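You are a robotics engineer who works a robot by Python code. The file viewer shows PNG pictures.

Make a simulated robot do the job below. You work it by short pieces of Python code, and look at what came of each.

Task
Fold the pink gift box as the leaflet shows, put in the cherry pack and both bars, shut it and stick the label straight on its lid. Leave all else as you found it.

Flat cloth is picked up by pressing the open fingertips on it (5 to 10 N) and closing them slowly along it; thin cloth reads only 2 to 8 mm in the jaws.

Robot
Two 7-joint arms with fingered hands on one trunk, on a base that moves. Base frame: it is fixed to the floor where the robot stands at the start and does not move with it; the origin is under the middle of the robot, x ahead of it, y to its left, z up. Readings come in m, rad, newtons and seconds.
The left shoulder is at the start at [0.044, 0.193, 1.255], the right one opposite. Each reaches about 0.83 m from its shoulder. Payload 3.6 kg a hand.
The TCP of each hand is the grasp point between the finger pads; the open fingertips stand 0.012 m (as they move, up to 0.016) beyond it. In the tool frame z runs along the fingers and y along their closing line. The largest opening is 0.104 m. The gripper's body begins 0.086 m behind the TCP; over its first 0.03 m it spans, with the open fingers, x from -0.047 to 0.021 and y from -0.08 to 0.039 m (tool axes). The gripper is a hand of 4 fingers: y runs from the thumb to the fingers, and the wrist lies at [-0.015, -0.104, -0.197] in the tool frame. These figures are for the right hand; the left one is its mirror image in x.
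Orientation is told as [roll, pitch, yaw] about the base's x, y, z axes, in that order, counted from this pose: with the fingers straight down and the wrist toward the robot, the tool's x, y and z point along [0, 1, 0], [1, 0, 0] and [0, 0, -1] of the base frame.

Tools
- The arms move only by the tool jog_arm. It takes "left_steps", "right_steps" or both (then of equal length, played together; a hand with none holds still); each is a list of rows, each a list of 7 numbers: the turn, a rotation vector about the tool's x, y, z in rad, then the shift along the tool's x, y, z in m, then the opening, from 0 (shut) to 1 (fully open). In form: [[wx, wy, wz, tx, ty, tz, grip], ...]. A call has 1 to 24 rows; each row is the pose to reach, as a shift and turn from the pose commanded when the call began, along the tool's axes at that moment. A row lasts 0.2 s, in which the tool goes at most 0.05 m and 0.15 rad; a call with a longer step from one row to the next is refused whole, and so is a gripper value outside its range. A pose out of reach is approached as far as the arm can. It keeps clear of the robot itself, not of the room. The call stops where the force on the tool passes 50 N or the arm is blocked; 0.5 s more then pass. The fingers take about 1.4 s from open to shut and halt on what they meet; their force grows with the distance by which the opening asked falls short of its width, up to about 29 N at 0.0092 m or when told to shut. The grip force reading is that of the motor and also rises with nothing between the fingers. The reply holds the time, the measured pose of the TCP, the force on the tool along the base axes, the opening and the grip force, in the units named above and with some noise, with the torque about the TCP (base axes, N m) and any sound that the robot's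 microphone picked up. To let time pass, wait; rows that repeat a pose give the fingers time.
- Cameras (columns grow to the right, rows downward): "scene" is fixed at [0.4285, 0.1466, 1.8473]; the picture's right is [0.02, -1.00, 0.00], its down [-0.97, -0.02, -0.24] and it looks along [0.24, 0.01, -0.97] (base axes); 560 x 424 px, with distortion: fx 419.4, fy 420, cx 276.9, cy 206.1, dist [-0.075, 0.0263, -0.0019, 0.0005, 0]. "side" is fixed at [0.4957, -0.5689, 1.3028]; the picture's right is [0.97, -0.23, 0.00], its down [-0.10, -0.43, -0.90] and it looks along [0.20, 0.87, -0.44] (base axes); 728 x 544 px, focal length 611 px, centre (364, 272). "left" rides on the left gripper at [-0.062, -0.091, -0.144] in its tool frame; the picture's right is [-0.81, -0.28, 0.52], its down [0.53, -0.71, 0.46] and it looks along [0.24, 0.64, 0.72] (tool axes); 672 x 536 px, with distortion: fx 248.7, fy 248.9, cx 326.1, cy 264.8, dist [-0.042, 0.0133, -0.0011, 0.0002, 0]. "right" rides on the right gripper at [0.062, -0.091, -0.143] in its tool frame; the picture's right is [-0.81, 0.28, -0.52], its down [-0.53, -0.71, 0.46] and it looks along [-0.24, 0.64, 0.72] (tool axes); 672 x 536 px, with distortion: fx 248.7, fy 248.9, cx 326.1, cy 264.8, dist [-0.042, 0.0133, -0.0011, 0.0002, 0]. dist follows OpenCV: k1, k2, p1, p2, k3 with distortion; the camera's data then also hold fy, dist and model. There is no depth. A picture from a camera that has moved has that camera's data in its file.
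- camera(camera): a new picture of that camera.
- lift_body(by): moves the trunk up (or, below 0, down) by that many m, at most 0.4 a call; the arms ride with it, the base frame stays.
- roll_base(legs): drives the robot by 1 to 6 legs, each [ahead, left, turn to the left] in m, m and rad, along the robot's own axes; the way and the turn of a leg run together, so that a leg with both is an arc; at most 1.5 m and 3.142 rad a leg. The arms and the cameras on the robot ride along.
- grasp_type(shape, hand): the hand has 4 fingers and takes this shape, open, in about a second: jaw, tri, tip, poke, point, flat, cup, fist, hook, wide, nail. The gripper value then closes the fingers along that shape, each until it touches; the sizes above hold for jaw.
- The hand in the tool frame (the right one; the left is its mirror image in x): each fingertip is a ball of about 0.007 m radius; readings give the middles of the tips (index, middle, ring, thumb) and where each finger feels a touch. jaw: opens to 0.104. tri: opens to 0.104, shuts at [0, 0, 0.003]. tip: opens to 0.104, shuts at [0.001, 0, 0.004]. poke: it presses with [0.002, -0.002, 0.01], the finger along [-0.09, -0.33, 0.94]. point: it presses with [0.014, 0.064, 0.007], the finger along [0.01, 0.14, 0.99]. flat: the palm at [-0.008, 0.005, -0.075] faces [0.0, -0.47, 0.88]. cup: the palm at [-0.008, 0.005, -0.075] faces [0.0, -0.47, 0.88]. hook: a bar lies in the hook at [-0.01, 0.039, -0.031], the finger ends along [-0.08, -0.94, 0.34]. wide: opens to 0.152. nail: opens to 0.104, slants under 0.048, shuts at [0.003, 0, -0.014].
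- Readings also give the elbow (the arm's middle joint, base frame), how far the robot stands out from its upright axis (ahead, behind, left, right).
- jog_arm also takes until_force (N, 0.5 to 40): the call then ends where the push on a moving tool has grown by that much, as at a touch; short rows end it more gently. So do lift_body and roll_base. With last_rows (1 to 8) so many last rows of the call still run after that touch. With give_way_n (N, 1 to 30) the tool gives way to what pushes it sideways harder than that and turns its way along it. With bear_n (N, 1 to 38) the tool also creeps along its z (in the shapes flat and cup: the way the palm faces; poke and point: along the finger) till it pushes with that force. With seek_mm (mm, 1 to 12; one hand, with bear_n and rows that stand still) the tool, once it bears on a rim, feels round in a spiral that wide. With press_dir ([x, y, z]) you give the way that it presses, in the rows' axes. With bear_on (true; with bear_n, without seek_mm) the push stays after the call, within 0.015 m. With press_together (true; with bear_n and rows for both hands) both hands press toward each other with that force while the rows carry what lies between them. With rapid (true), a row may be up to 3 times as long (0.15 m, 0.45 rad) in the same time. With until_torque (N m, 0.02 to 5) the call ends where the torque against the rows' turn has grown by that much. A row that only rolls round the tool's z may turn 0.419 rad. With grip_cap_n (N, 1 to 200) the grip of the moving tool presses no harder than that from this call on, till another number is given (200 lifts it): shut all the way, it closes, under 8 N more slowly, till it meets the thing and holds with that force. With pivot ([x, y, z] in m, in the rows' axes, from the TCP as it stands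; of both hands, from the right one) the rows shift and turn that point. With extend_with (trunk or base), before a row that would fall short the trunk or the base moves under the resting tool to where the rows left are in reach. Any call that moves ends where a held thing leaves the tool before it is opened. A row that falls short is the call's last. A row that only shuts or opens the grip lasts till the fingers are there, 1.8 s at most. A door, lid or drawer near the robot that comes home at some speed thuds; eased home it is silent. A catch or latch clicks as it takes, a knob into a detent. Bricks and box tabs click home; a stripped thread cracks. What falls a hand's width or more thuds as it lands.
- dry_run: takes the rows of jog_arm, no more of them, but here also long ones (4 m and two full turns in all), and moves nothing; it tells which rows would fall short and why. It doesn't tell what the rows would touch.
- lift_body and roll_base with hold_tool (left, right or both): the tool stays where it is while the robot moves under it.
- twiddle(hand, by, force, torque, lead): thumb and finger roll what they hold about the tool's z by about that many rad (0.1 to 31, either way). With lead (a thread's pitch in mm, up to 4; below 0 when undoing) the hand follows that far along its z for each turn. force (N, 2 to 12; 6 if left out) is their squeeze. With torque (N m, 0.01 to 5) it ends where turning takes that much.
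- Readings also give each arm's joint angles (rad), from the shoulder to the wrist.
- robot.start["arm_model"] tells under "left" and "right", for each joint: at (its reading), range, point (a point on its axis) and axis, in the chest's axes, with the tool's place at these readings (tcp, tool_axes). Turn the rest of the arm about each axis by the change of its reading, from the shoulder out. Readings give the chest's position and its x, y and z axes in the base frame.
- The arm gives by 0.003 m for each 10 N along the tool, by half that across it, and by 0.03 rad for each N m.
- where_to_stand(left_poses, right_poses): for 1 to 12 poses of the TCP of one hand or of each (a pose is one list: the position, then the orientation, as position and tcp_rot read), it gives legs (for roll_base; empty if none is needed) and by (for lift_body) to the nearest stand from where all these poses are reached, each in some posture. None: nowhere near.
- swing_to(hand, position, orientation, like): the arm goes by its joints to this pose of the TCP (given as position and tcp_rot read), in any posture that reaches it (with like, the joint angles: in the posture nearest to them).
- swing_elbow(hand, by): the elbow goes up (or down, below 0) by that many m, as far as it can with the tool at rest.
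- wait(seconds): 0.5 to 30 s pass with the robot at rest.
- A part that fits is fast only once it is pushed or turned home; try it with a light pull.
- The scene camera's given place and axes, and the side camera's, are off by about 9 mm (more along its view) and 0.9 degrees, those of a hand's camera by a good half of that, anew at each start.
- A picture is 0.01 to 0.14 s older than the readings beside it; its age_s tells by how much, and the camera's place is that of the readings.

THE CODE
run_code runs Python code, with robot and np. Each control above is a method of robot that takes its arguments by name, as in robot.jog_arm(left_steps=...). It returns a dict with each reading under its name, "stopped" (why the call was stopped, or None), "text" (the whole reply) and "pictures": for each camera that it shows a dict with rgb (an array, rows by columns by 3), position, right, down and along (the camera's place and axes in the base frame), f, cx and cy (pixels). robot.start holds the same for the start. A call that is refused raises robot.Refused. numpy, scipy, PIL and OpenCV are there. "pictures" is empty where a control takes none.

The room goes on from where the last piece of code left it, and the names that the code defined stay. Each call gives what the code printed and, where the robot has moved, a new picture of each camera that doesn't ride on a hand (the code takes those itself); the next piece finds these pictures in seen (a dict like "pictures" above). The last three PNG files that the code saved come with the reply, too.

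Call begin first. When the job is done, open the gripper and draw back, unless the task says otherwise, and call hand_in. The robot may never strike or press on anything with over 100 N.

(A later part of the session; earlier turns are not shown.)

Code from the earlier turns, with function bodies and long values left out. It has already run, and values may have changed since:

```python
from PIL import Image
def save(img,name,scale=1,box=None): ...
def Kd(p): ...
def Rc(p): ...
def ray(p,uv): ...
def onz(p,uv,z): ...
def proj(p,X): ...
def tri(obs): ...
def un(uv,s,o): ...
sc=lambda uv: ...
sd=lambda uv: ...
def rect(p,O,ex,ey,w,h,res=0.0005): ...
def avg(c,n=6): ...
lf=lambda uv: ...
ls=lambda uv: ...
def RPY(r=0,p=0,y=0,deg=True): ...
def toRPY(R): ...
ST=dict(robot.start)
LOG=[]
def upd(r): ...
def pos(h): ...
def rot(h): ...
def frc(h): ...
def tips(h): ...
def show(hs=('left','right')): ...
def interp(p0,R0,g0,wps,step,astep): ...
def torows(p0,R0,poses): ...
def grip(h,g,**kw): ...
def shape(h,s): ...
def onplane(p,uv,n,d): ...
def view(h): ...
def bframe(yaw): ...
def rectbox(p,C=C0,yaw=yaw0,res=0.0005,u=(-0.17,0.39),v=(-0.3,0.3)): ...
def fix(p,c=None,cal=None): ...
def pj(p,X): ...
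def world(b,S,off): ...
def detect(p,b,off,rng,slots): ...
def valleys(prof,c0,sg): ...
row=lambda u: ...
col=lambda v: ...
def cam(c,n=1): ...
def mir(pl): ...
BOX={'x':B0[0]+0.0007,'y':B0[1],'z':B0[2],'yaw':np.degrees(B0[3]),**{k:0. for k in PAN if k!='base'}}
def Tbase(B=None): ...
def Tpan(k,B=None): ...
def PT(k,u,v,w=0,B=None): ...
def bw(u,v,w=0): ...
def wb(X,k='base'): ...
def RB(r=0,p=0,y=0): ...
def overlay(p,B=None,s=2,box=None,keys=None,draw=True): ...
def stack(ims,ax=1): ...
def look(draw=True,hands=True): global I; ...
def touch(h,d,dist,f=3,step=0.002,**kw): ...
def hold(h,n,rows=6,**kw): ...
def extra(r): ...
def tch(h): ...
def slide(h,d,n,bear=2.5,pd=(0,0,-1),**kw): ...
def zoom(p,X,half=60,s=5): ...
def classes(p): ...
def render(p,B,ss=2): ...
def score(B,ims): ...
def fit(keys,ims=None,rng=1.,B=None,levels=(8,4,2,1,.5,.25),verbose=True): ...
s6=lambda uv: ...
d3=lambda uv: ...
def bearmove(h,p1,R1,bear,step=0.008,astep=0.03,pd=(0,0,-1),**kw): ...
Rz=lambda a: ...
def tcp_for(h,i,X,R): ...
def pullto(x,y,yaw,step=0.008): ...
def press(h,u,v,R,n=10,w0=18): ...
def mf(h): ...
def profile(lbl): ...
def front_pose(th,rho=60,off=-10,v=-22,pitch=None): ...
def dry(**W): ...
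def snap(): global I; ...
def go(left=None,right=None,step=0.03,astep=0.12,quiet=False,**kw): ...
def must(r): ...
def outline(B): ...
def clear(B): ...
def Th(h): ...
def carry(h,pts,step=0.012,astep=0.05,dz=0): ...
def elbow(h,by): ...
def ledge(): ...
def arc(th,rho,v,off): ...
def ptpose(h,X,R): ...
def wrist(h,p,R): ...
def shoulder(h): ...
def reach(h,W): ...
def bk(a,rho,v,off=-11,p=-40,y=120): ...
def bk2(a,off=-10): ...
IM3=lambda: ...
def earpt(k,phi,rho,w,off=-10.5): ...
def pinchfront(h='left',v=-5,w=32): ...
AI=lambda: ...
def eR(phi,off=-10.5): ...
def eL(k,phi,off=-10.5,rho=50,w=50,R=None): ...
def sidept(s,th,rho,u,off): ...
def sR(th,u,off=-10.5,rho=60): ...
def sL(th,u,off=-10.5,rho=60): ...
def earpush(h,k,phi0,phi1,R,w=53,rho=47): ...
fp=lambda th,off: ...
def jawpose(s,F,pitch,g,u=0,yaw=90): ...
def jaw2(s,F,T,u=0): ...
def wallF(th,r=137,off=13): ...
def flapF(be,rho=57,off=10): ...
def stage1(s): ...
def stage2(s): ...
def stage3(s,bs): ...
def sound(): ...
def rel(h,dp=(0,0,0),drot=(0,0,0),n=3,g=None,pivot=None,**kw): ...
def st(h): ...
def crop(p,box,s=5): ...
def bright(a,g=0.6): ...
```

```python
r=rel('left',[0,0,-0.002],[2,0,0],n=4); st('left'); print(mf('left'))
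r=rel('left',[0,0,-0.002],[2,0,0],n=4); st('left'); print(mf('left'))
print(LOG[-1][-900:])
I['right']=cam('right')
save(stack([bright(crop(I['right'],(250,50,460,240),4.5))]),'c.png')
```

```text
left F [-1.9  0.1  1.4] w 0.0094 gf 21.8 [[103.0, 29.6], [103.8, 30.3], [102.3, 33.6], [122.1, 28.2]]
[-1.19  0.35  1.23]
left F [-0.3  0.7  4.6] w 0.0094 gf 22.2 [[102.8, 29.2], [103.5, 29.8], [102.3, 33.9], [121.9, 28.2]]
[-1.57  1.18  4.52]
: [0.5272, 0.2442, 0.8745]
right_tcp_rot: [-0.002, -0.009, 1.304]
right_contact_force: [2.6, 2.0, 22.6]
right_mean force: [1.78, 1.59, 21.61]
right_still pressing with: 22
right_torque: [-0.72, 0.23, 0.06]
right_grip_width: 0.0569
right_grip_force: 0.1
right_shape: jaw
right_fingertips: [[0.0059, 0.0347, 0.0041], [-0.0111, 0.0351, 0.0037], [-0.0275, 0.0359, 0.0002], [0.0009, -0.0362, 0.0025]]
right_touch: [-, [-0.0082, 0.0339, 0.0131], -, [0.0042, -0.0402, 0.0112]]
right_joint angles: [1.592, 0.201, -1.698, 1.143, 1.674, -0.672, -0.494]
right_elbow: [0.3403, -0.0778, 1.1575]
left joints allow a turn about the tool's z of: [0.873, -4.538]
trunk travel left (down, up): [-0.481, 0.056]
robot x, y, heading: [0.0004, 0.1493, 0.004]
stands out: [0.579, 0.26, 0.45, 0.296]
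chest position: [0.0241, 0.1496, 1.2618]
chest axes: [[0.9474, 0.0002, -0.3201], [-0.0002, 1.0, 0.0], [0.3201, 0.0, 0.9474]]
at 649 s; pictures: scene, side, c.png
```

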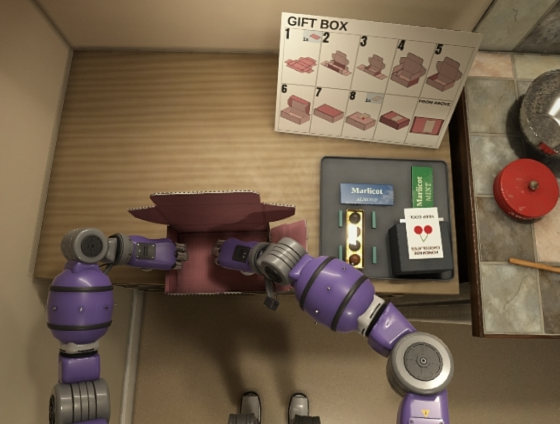

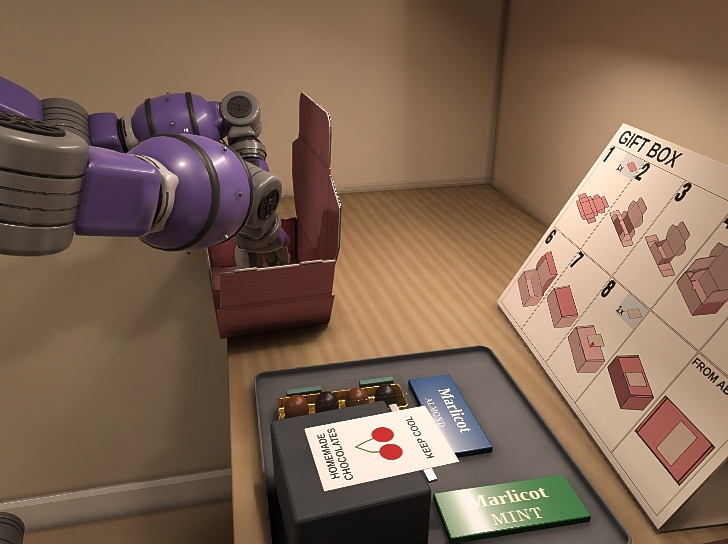

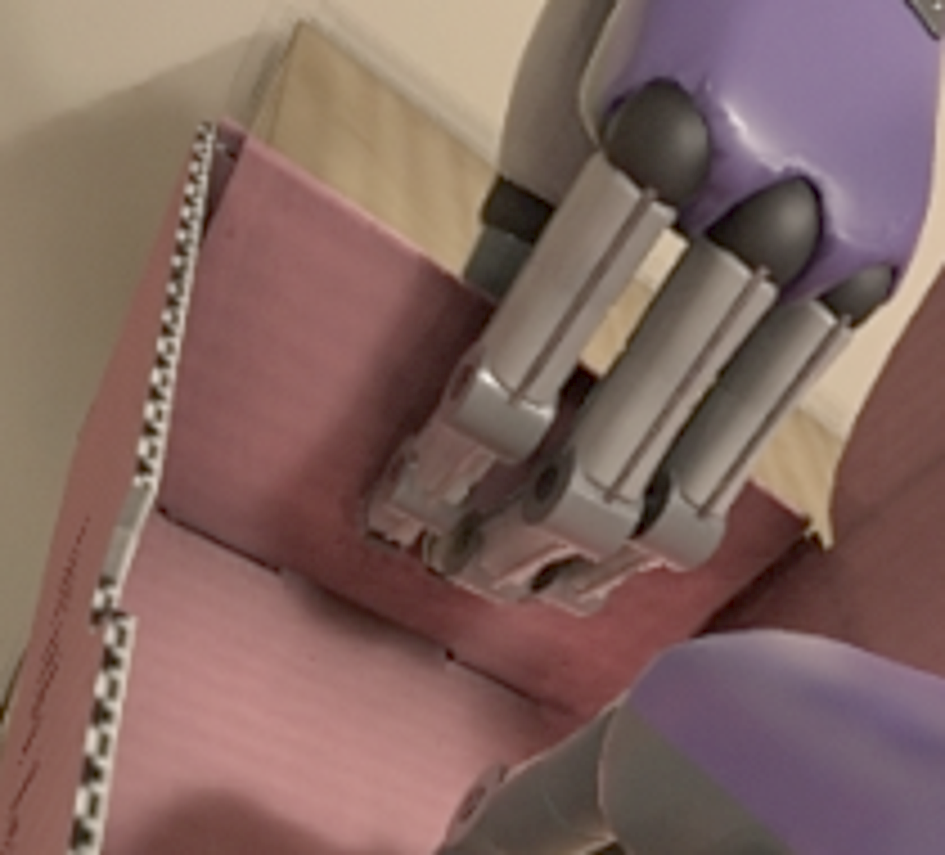

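```python
rel('left',[0,0,0.001],[0,0,0],n=2,g=0.0)
grip('left',0.2); st('left'); print(tch('left'))
grip('left',0.4); st('left'); print(tch('left'))
look(True)
save(stack([bright(crop(I['right'],(250,50,460,240),4.5)), bright(crop(I['left'],(180,220,400,410),4.5))]),'c.png')
```

```text
> ['heard: click, click']
left F [ 0.6  0.3 -0.7] w 0.0198 gf 0.1 [[95.5, 28.4], [96.9, 28.5], [95.7, 32.1], [130.6, 27.0]]
[]
left F [-0.2 -0.6 -0.5] w 0.0398 gf 0.0 [[85.4, 29.1], [85.2, 29.3], [84.2, 33.5], [140.7, 25.6]]
[]
at 653 s; pictures: scene, side, a.png, b.png, c.png
```

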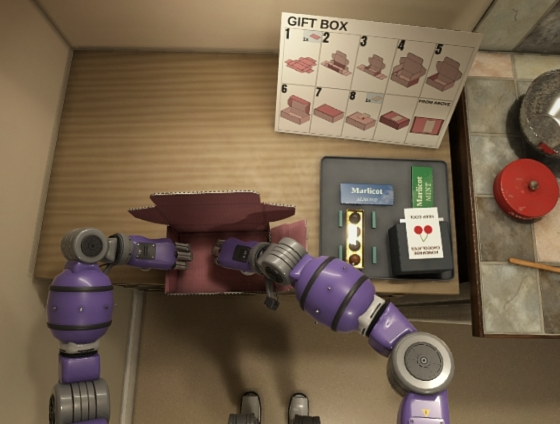

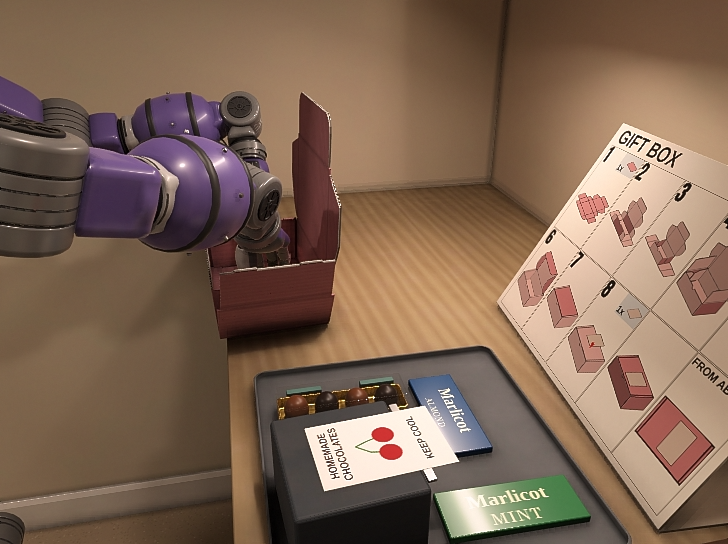

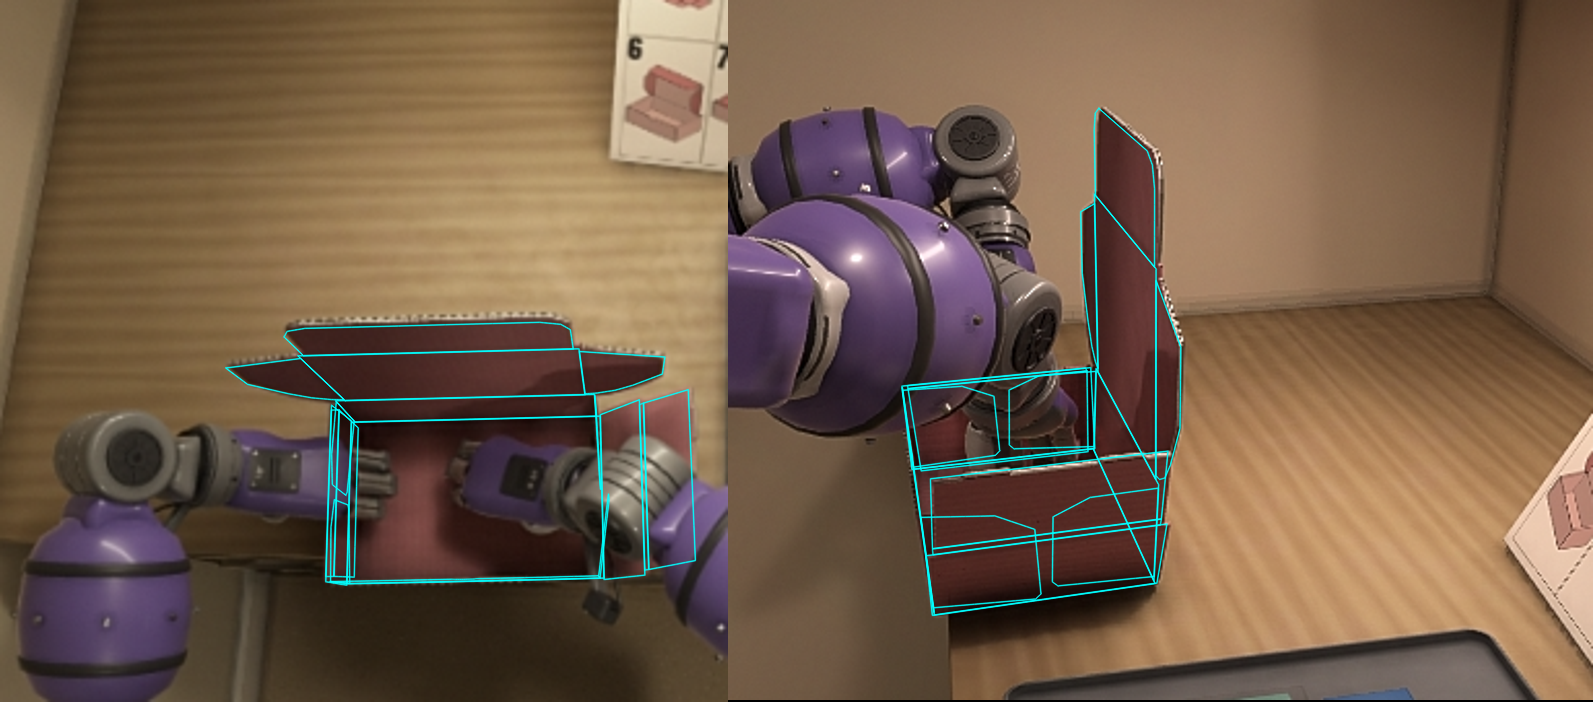

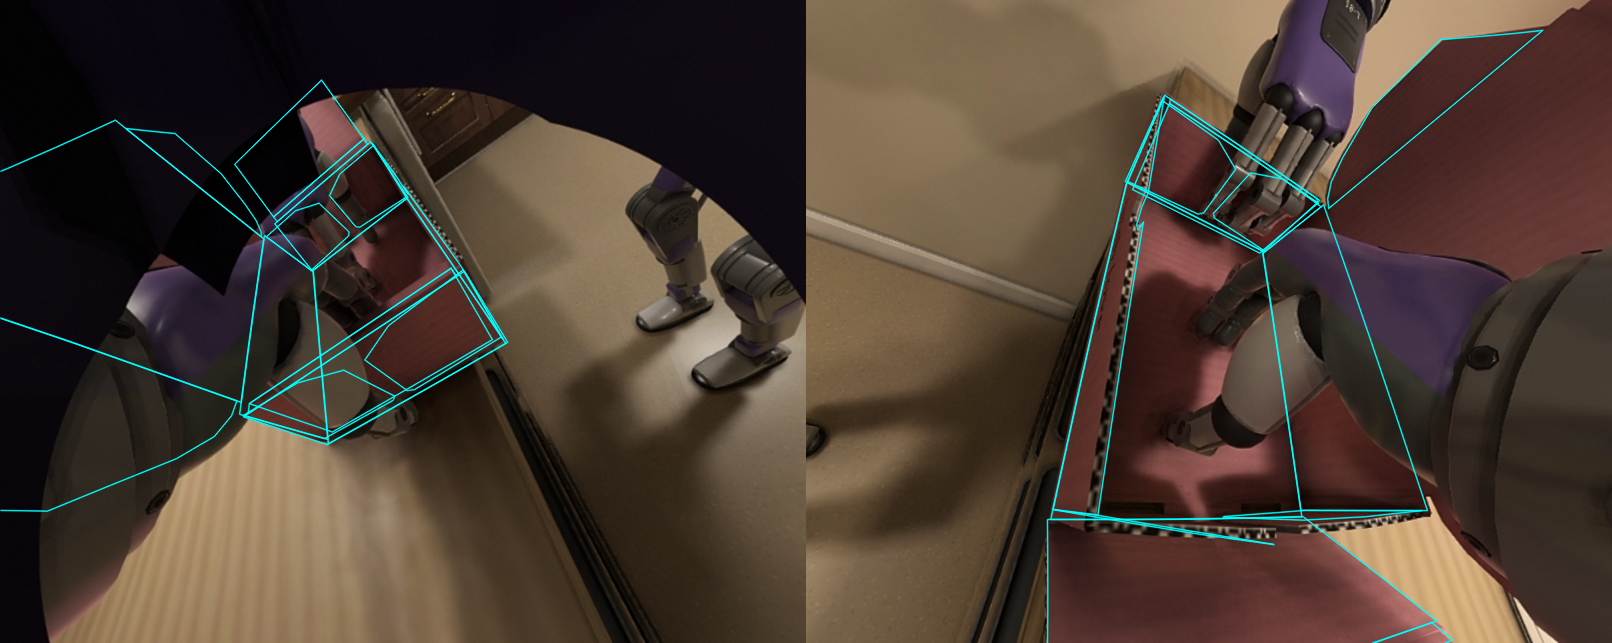

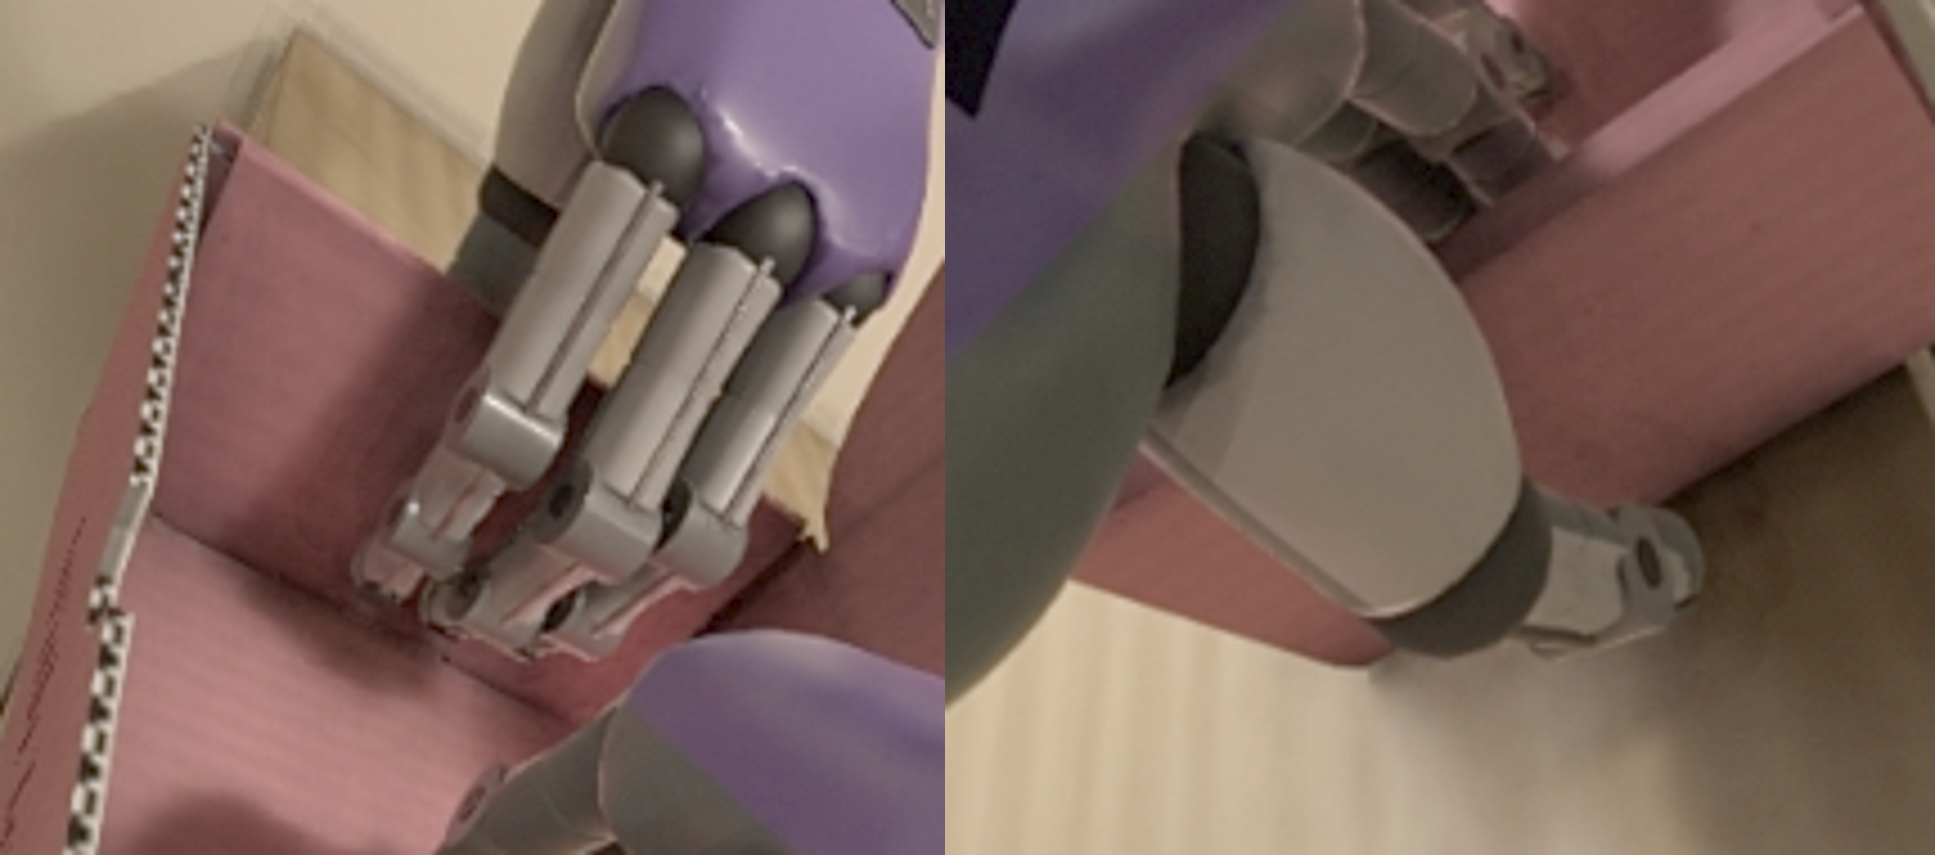

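```python
pL=pos('left'); pR=pos('right')
must(go(left=[(pL+[0,0,0.075],None)],step=0.015))
must(go(right=[(pR+[0,0,0.02],None),(bw(-9,-30,100),None),(bw(-9,-40,165),None)],step=0.02))
show(); print(ledge())
look(True)
```

```text
left p [0.5225 0.3943 0.9677] rpy [ -0.1  -5.2 -87. ] F [ 0.9  0.6 -0.7] w 0.0398 gf 0.0 elb [0.2493, 0.5066, 1.0831]
right p [0.5222 0.238  1.0171] rpy [ 0.2 -0.8 74.7] F [ 0.5 -1.   0.2] w 0.058 gf 0.0 elb [0.3498, -0.109, 1.2379]
0.604
at 657 s; pictures: scene, side, a.png, b.png
```

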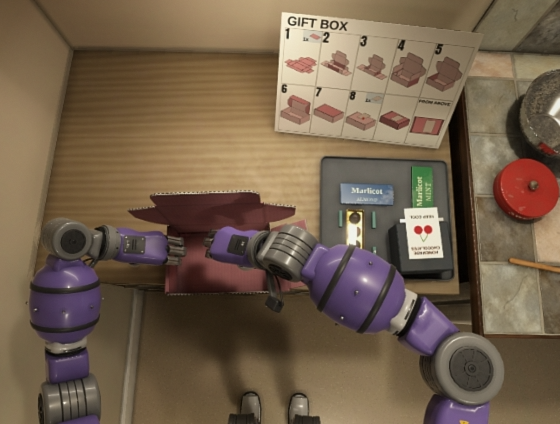

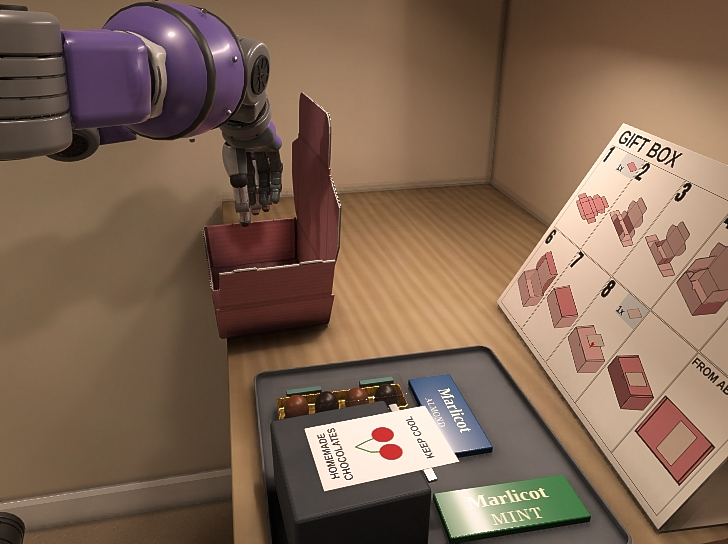

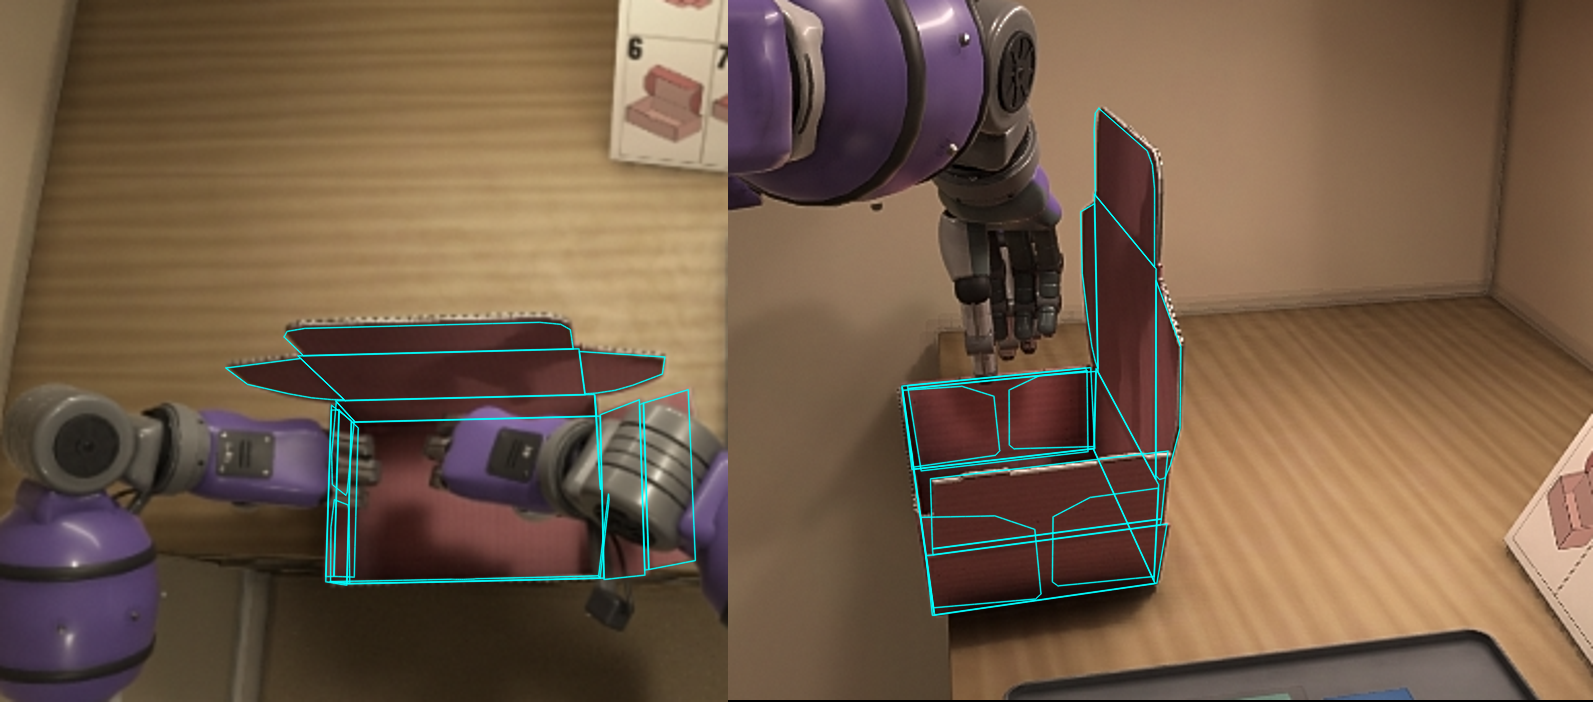

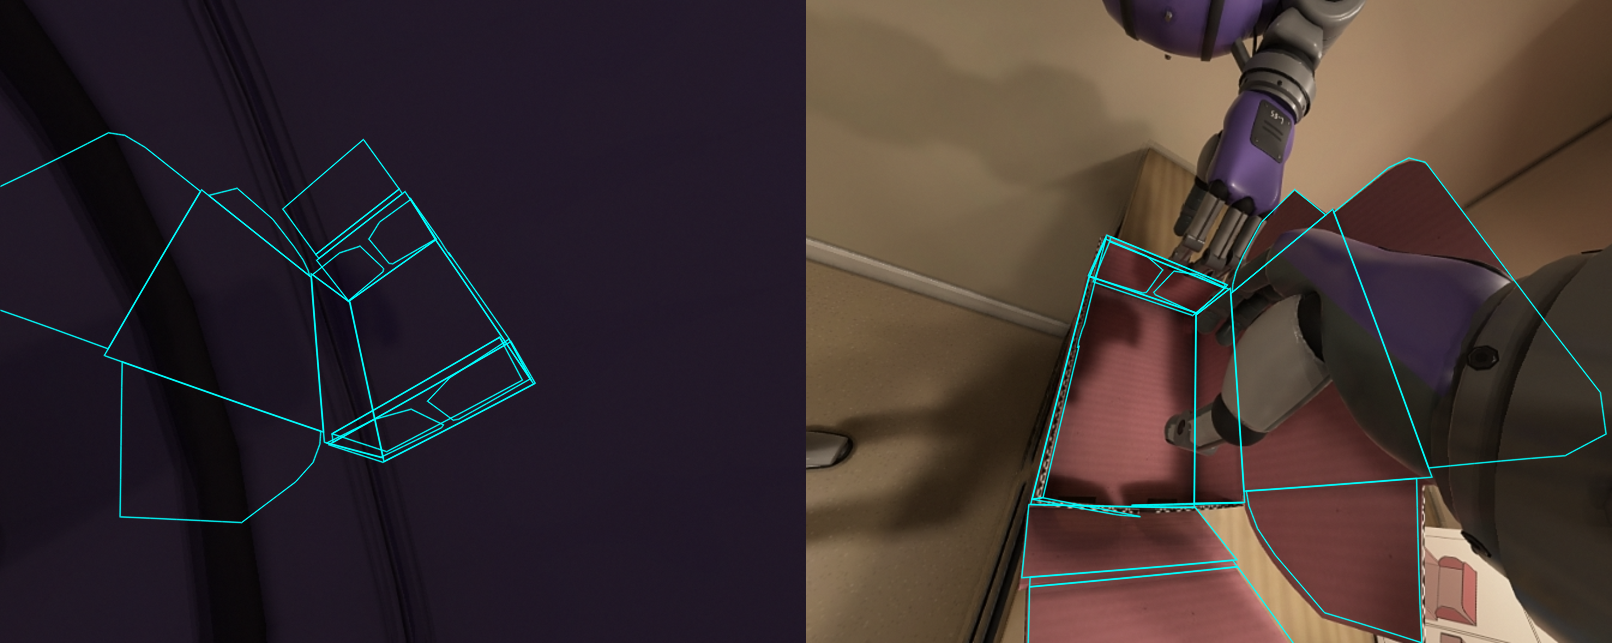

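```python
s1=stage1(-1); s2=stage2(-1); s3=stage3(-1,[80,90,110,130,150,170,180])
pre=[(bw(-12,-150,175),RB(0,-8,65)),(s1[0][0]+Rz(BOX['yaw'])@np.array([0,-0.02,0.075]),s1[0][1]),(s1[0][0]+Rz(BOX['yaw'])@np.array([0,-0.01,0.0]),s1[0][1])]
W=pre+s1[::2]+s2[::2]+s3
reach('right',W); dry(right=W)
WL=[(bw(-9,45,100),RB(0,0,-72)),(bw(-9,45,11),RB(0,0,-72))]
reach('left',WL); dry(left=WL)
print([wb(p[0]).round(0) for p in pre], ST['left_joint angles'], [ (j['range']) for j in robot.start['arm_model']['left']['joints']] if 'joints' in robot.start['arm_model']['left'] else robot.start['arm_model']['left'])
```

```text
wrist dist [0.452, 0.367, 0.388, 0.386, 0.405, 0.429, 0.457, 0.486, 0.512, 0.528, 0.533, 0.544, 0.543, 0.543, 0.544, 0.545, 0.547, 0.547]
every row is in reach
right fingertips at the last pose, as now bent (base frame): [[0.525, 0.206, 0.883], [0.542, 0.208, 0.883], [0.558, 0.21, 0.887], [0.534, 0.135, 0.891]]
wrist dist [0.472, 0.497]
every row is in reach
left fingertips at the last pose, as now bent (base frame): [[0.523, 0.302, 0.871], [0.54, 0.307, 0.871], [0.556, 0.312, 0.875], [0.509, 0.355, 0.872]]
[array([ -12., -150.,  175.]), array([ -43., -257.,  162.]), array([ -43., -247.,   87.])] [1.101, 0.583, -0.286, 1.211, 1.4, -1.754, -1.297] {'at': [0.24068, 0.91804, 0.32655, 2.5042, 0.89029, -1.66784, 0.55292], 'range': [[-1.15192, 2.96706], [-0.40143, 2.56563], [-2.56563, 2.56563], [0.03491, 2.51327], [-2.86234, 2.86234], [-2.00713, 2.00713], [-3.00197, 3.00197]], 'point': [[0.02, 0.1246, 0.0], [0.02, 0.1926, 0.0], [0.0335, 0.267, -0.0552], [0.0902, 0.4462, -0.1702], [0.1493, 0.4164, -0.0997], [0.2266, 0.314, 0.0482], [0.2721, 0.314, 0.0174]], 'axis': [[0.0, -1.0, 0.0], [0.9712, 0.0, 0.2383], [-0.1448, -0.7944, 0.5898], [0.4909, -0.5752, -0.6543], [-0.395,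 0.5225, -0.7557], [-0.2948, -0.8511, -0.4344], [-0.8277, 0.0003, 0.5612]], 'slides': [False, False, False, False, False, False, False], 'tcp': [0.3892, 0.299, -0.1046], 'tool_axes': [[0.0001, 1.0, -0.0003], [0.9463, 0.0, 0.3233], [0.3233, -0.0003, -0.9463]]}
at 657 s; pictures: scene, side
```

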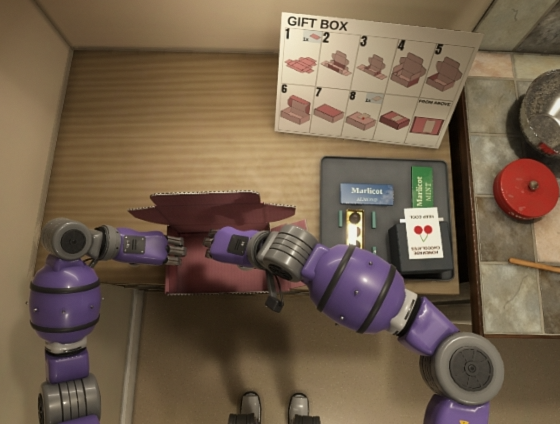

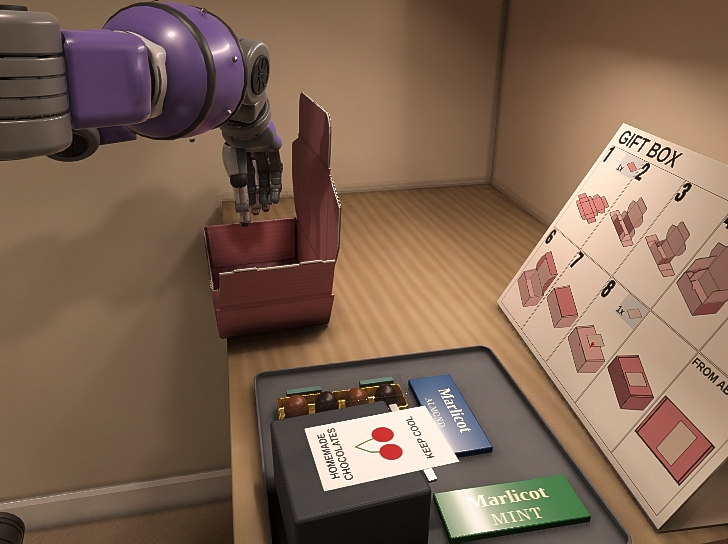

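```python
must(go(right=[(pre[0][0],pre[0][1],0.62),pre[1]],step=0.025))
must(go(right=[pre[2]],step=0.015,until_force=4))
must(go(left=[(bw(-9,45,100),RB(0,0,-72),0.55)],step=0.02))
press('left',-9,45,RB(0,0,-72),n=22,w0=18)
show(); look(True)
```

```text
> []
left holds [-9.1 43.9 11.5] [-1.3 -0.6 21.3] ['left_touch: [[-0.0093, 0.0381, 0.012], [0.0074, 0.0344, 0.012], -, [-0.0045, -0.0425, 0.0123]]']
left p [0.5208 0.3267 0.8754] rpy [  0.2  -0.1 -69.1] F [-1.3 -0.6 21.3] w 0.058 gf 0.1 elb [0.2138, 0.4819, 1.0308]
right p [0.5007 0.0347 0.9521] rpy [ -0.5 -18.   45.3] F [-0.2 -0.4 -0.8] w 0.0651 gf 0.1 elb [0.2153, -0.2957, 1.189]
at 670 s; pictures: scene, side, a.png, b.png
```

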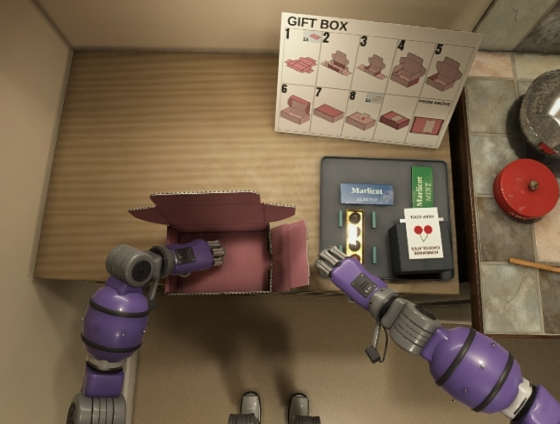

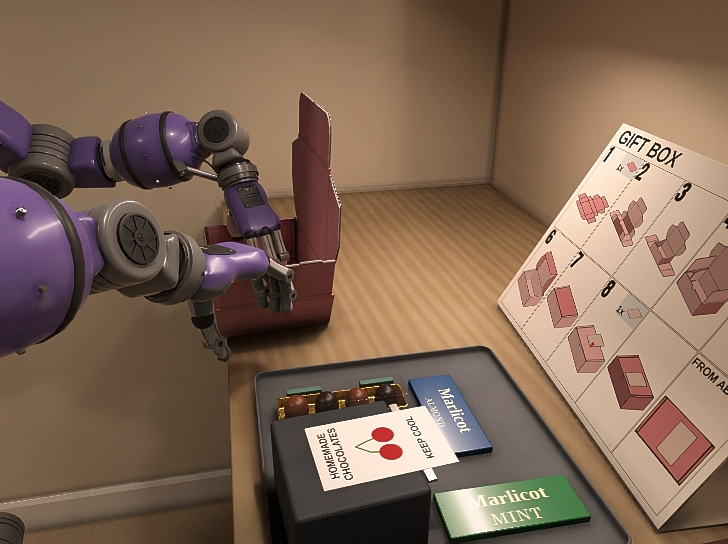

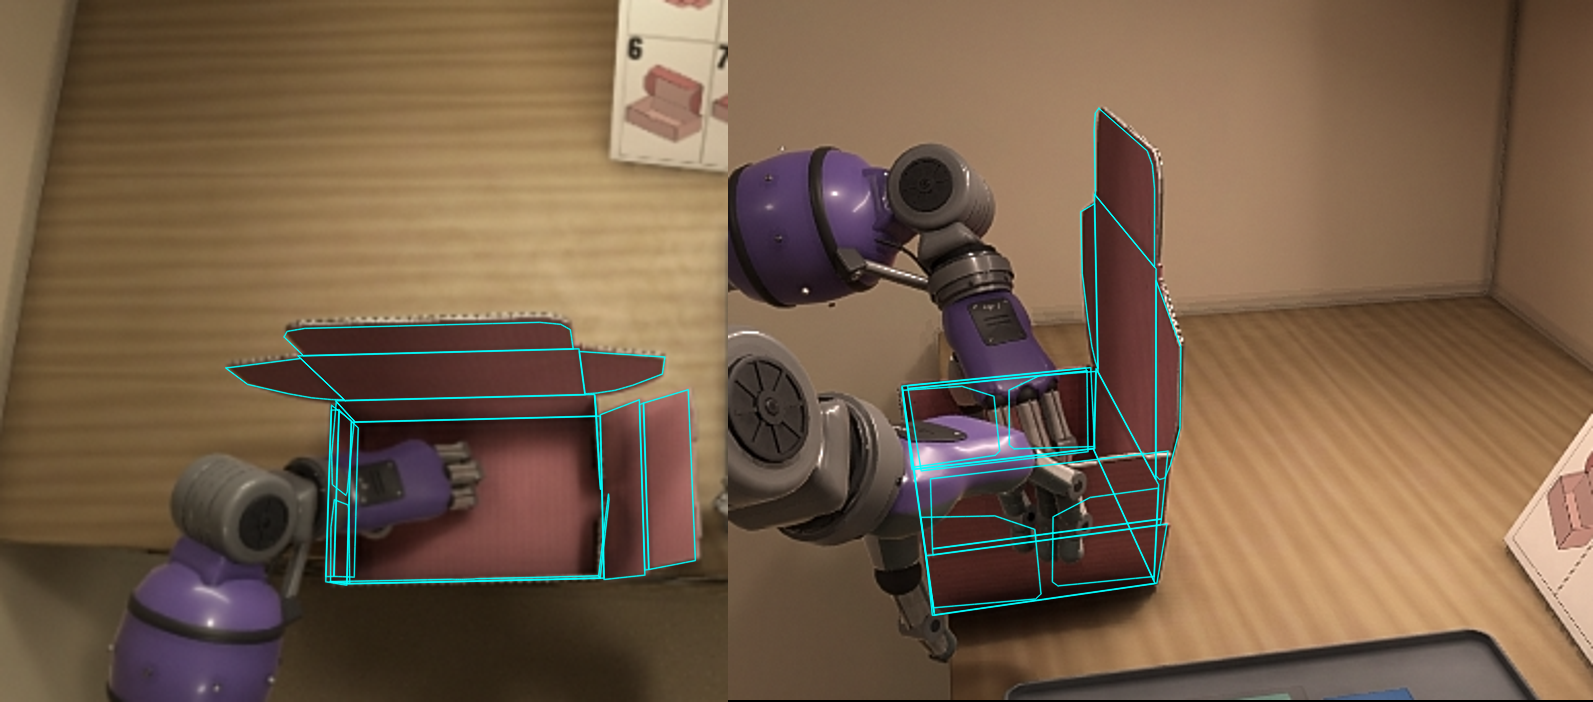

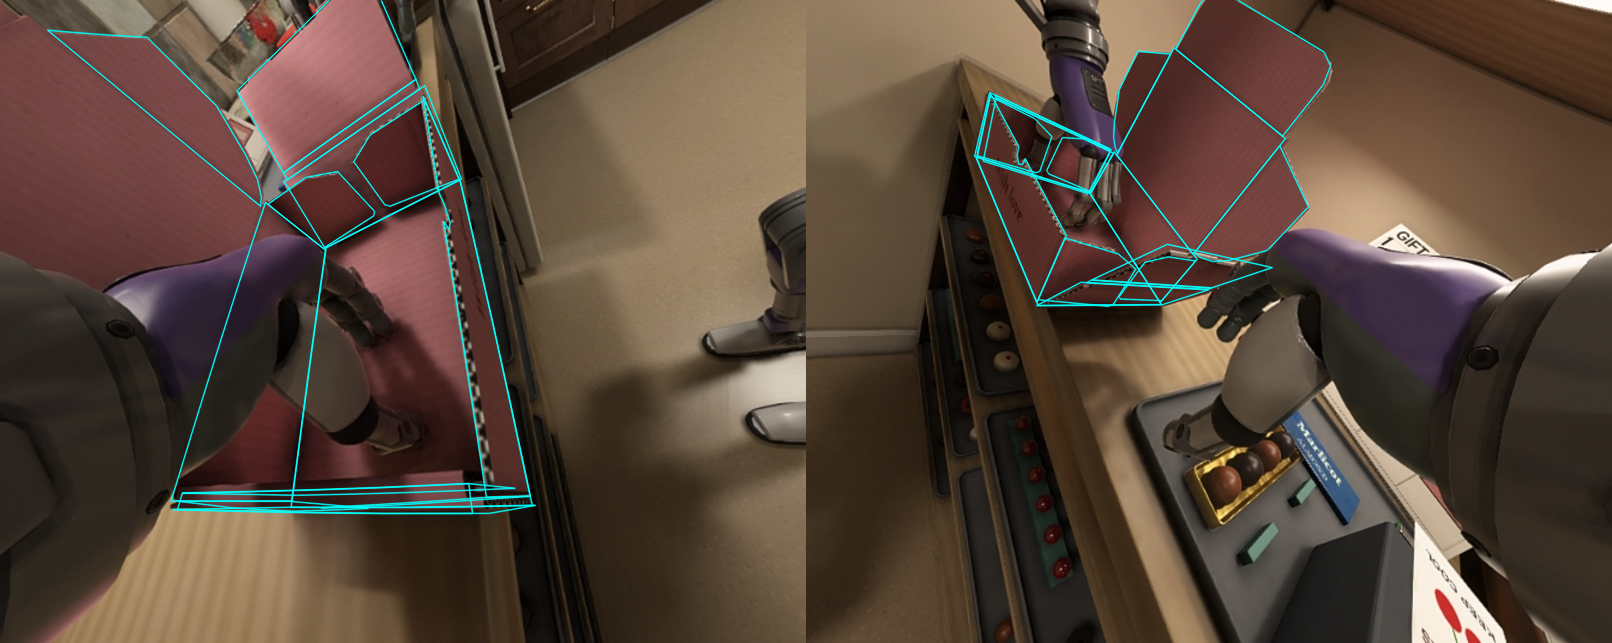

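```python
KEEP={'r1':I['right']}
must(go(right=s1,step=0.008,astep=0.06)); st('right'); st('left')
must(go(right=s2[:4],step=0.008,astep=0.06)); st('right'); st('left')
BOX.update(sideR=90,stripR=20,inR=20)
look(True)
```

```text
right F [-0.3 -0.5 -0.6] w 0.0668 gf 0.0 [[-127.1, 130.9], [-132.0, 131.9], [-136.1, 136.1], [-201.2, 108.7]]
left F [-1.2  0.3 21.4] w 0.058 gf 0.1 [[9.6, 6.7], [15.5, 5.5], [21.2, 9.6], [80.7, 7.2]]
right F [ 0.9 -2.   1.6] w 0.0678 gf 0.1 [[-86.8, 127.2], [-86.4, 127.6], [-86.7, 131.9], [-163.9, 103.6]]
left F [-0.4  0.  22.5] w 0.0567 gf 0.1 [[9.3, 6.7], [15.2, 6.3], [19.3, 10.4], [78.6, 7.4]]
at 677 s; pictures: scene, side, a.png, b.png
```

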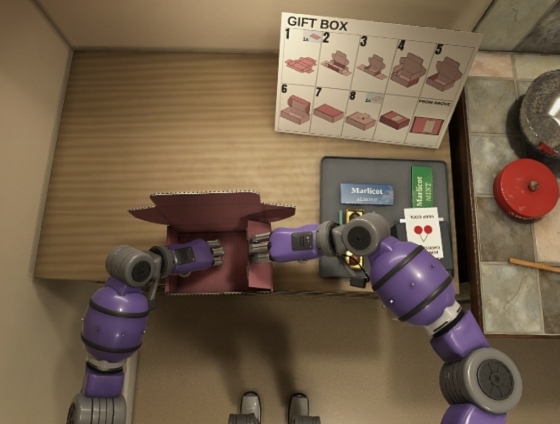

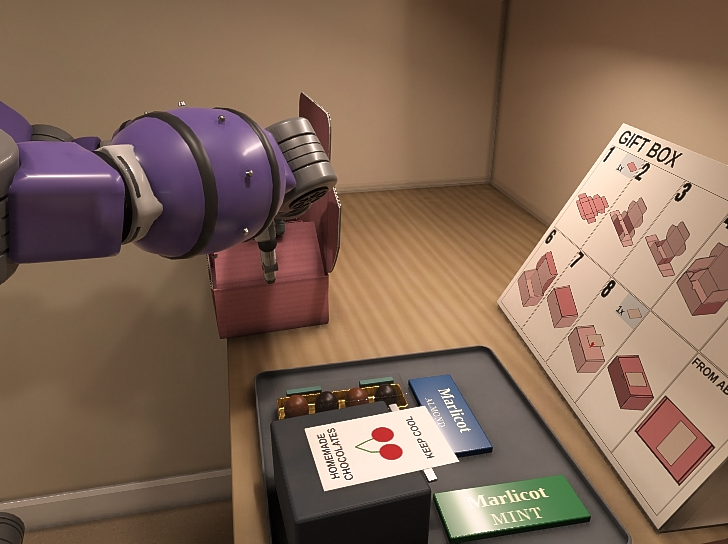

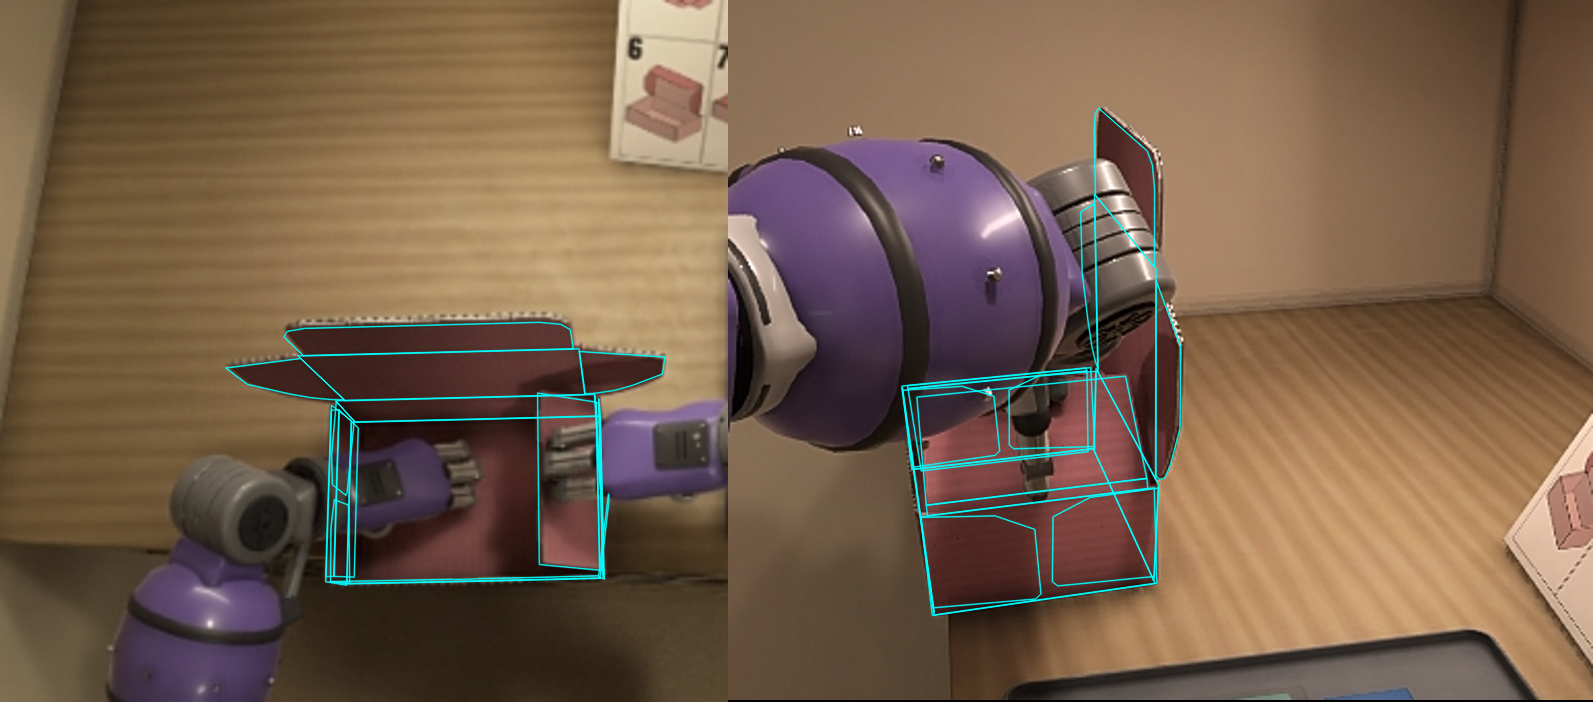

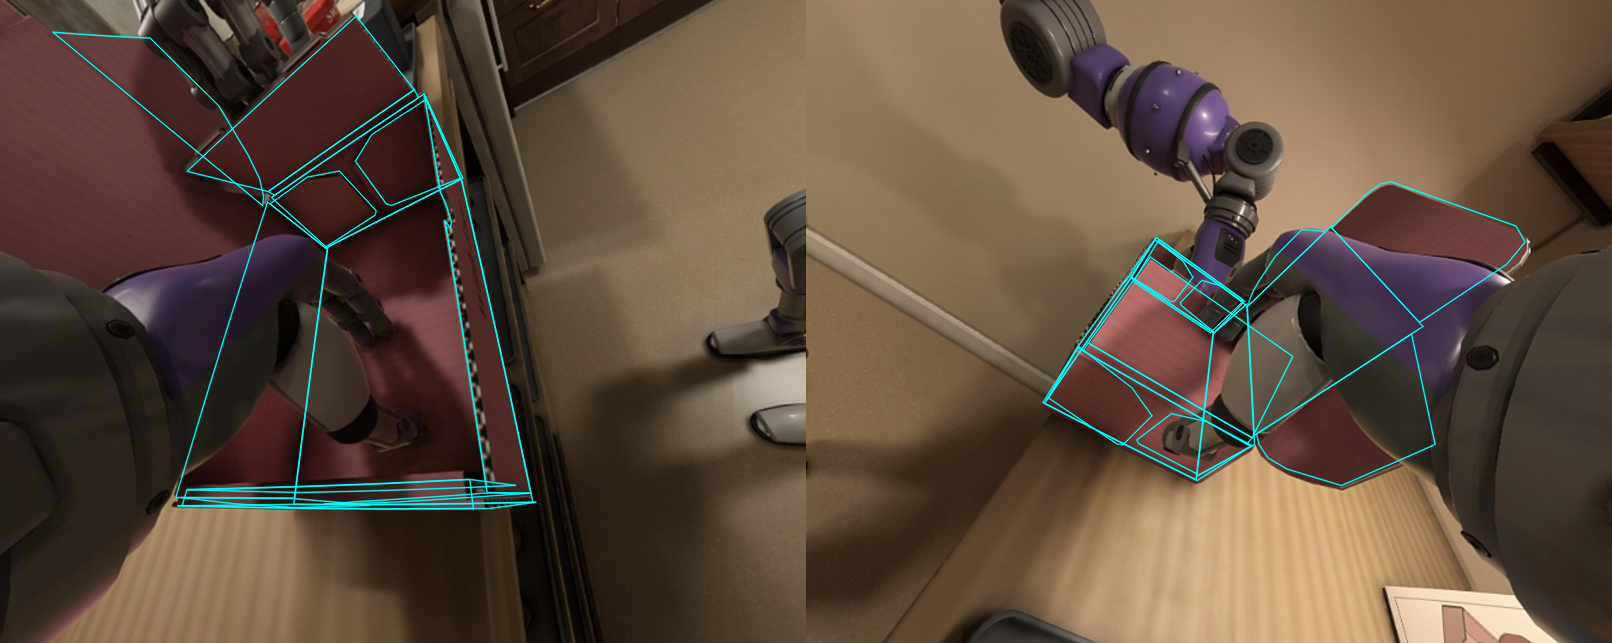

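```python
must(go(right=s2[4:],step=0.008,astep=0.06)); st('right')
must(go(right=stage3(-1,[80,90,100,110]),step=0.006,astep=0.05,grip_cap_n=20)); st('right'); st('left'); print(tch('right'))
BOX.update(sideR=90,stripR=55,inR=55)
look(True)
```

```text
right F [ 0.1 -1.7  1.5] w 0.0694 gf 0.1 [[-59.5, 106.7], [-61.6, 106.7], [-61.8, 110.0], [-138.7, 81.5]]
right F [ -1.7 -15.8  42.2] w 0.0498 gf 2.1 [[-63.5, 86.7], [-64.2, 87.8], [-66.4, 89.8], [-119.2, 76.4]]
left F [ 4.6  1.6 21.6] w 0.0573 gf 0.1 [[8.7, 7.5], [11.6, 8.2], [17.8, 11.3], [78.7, 7.9]]
['right_touch: [[0.0103, 0.0348, 0.0115], -, -, [0.0027, -0.023, 0.0067]]']
at 681 s; pictures: scene, side, a.png, b.png
```

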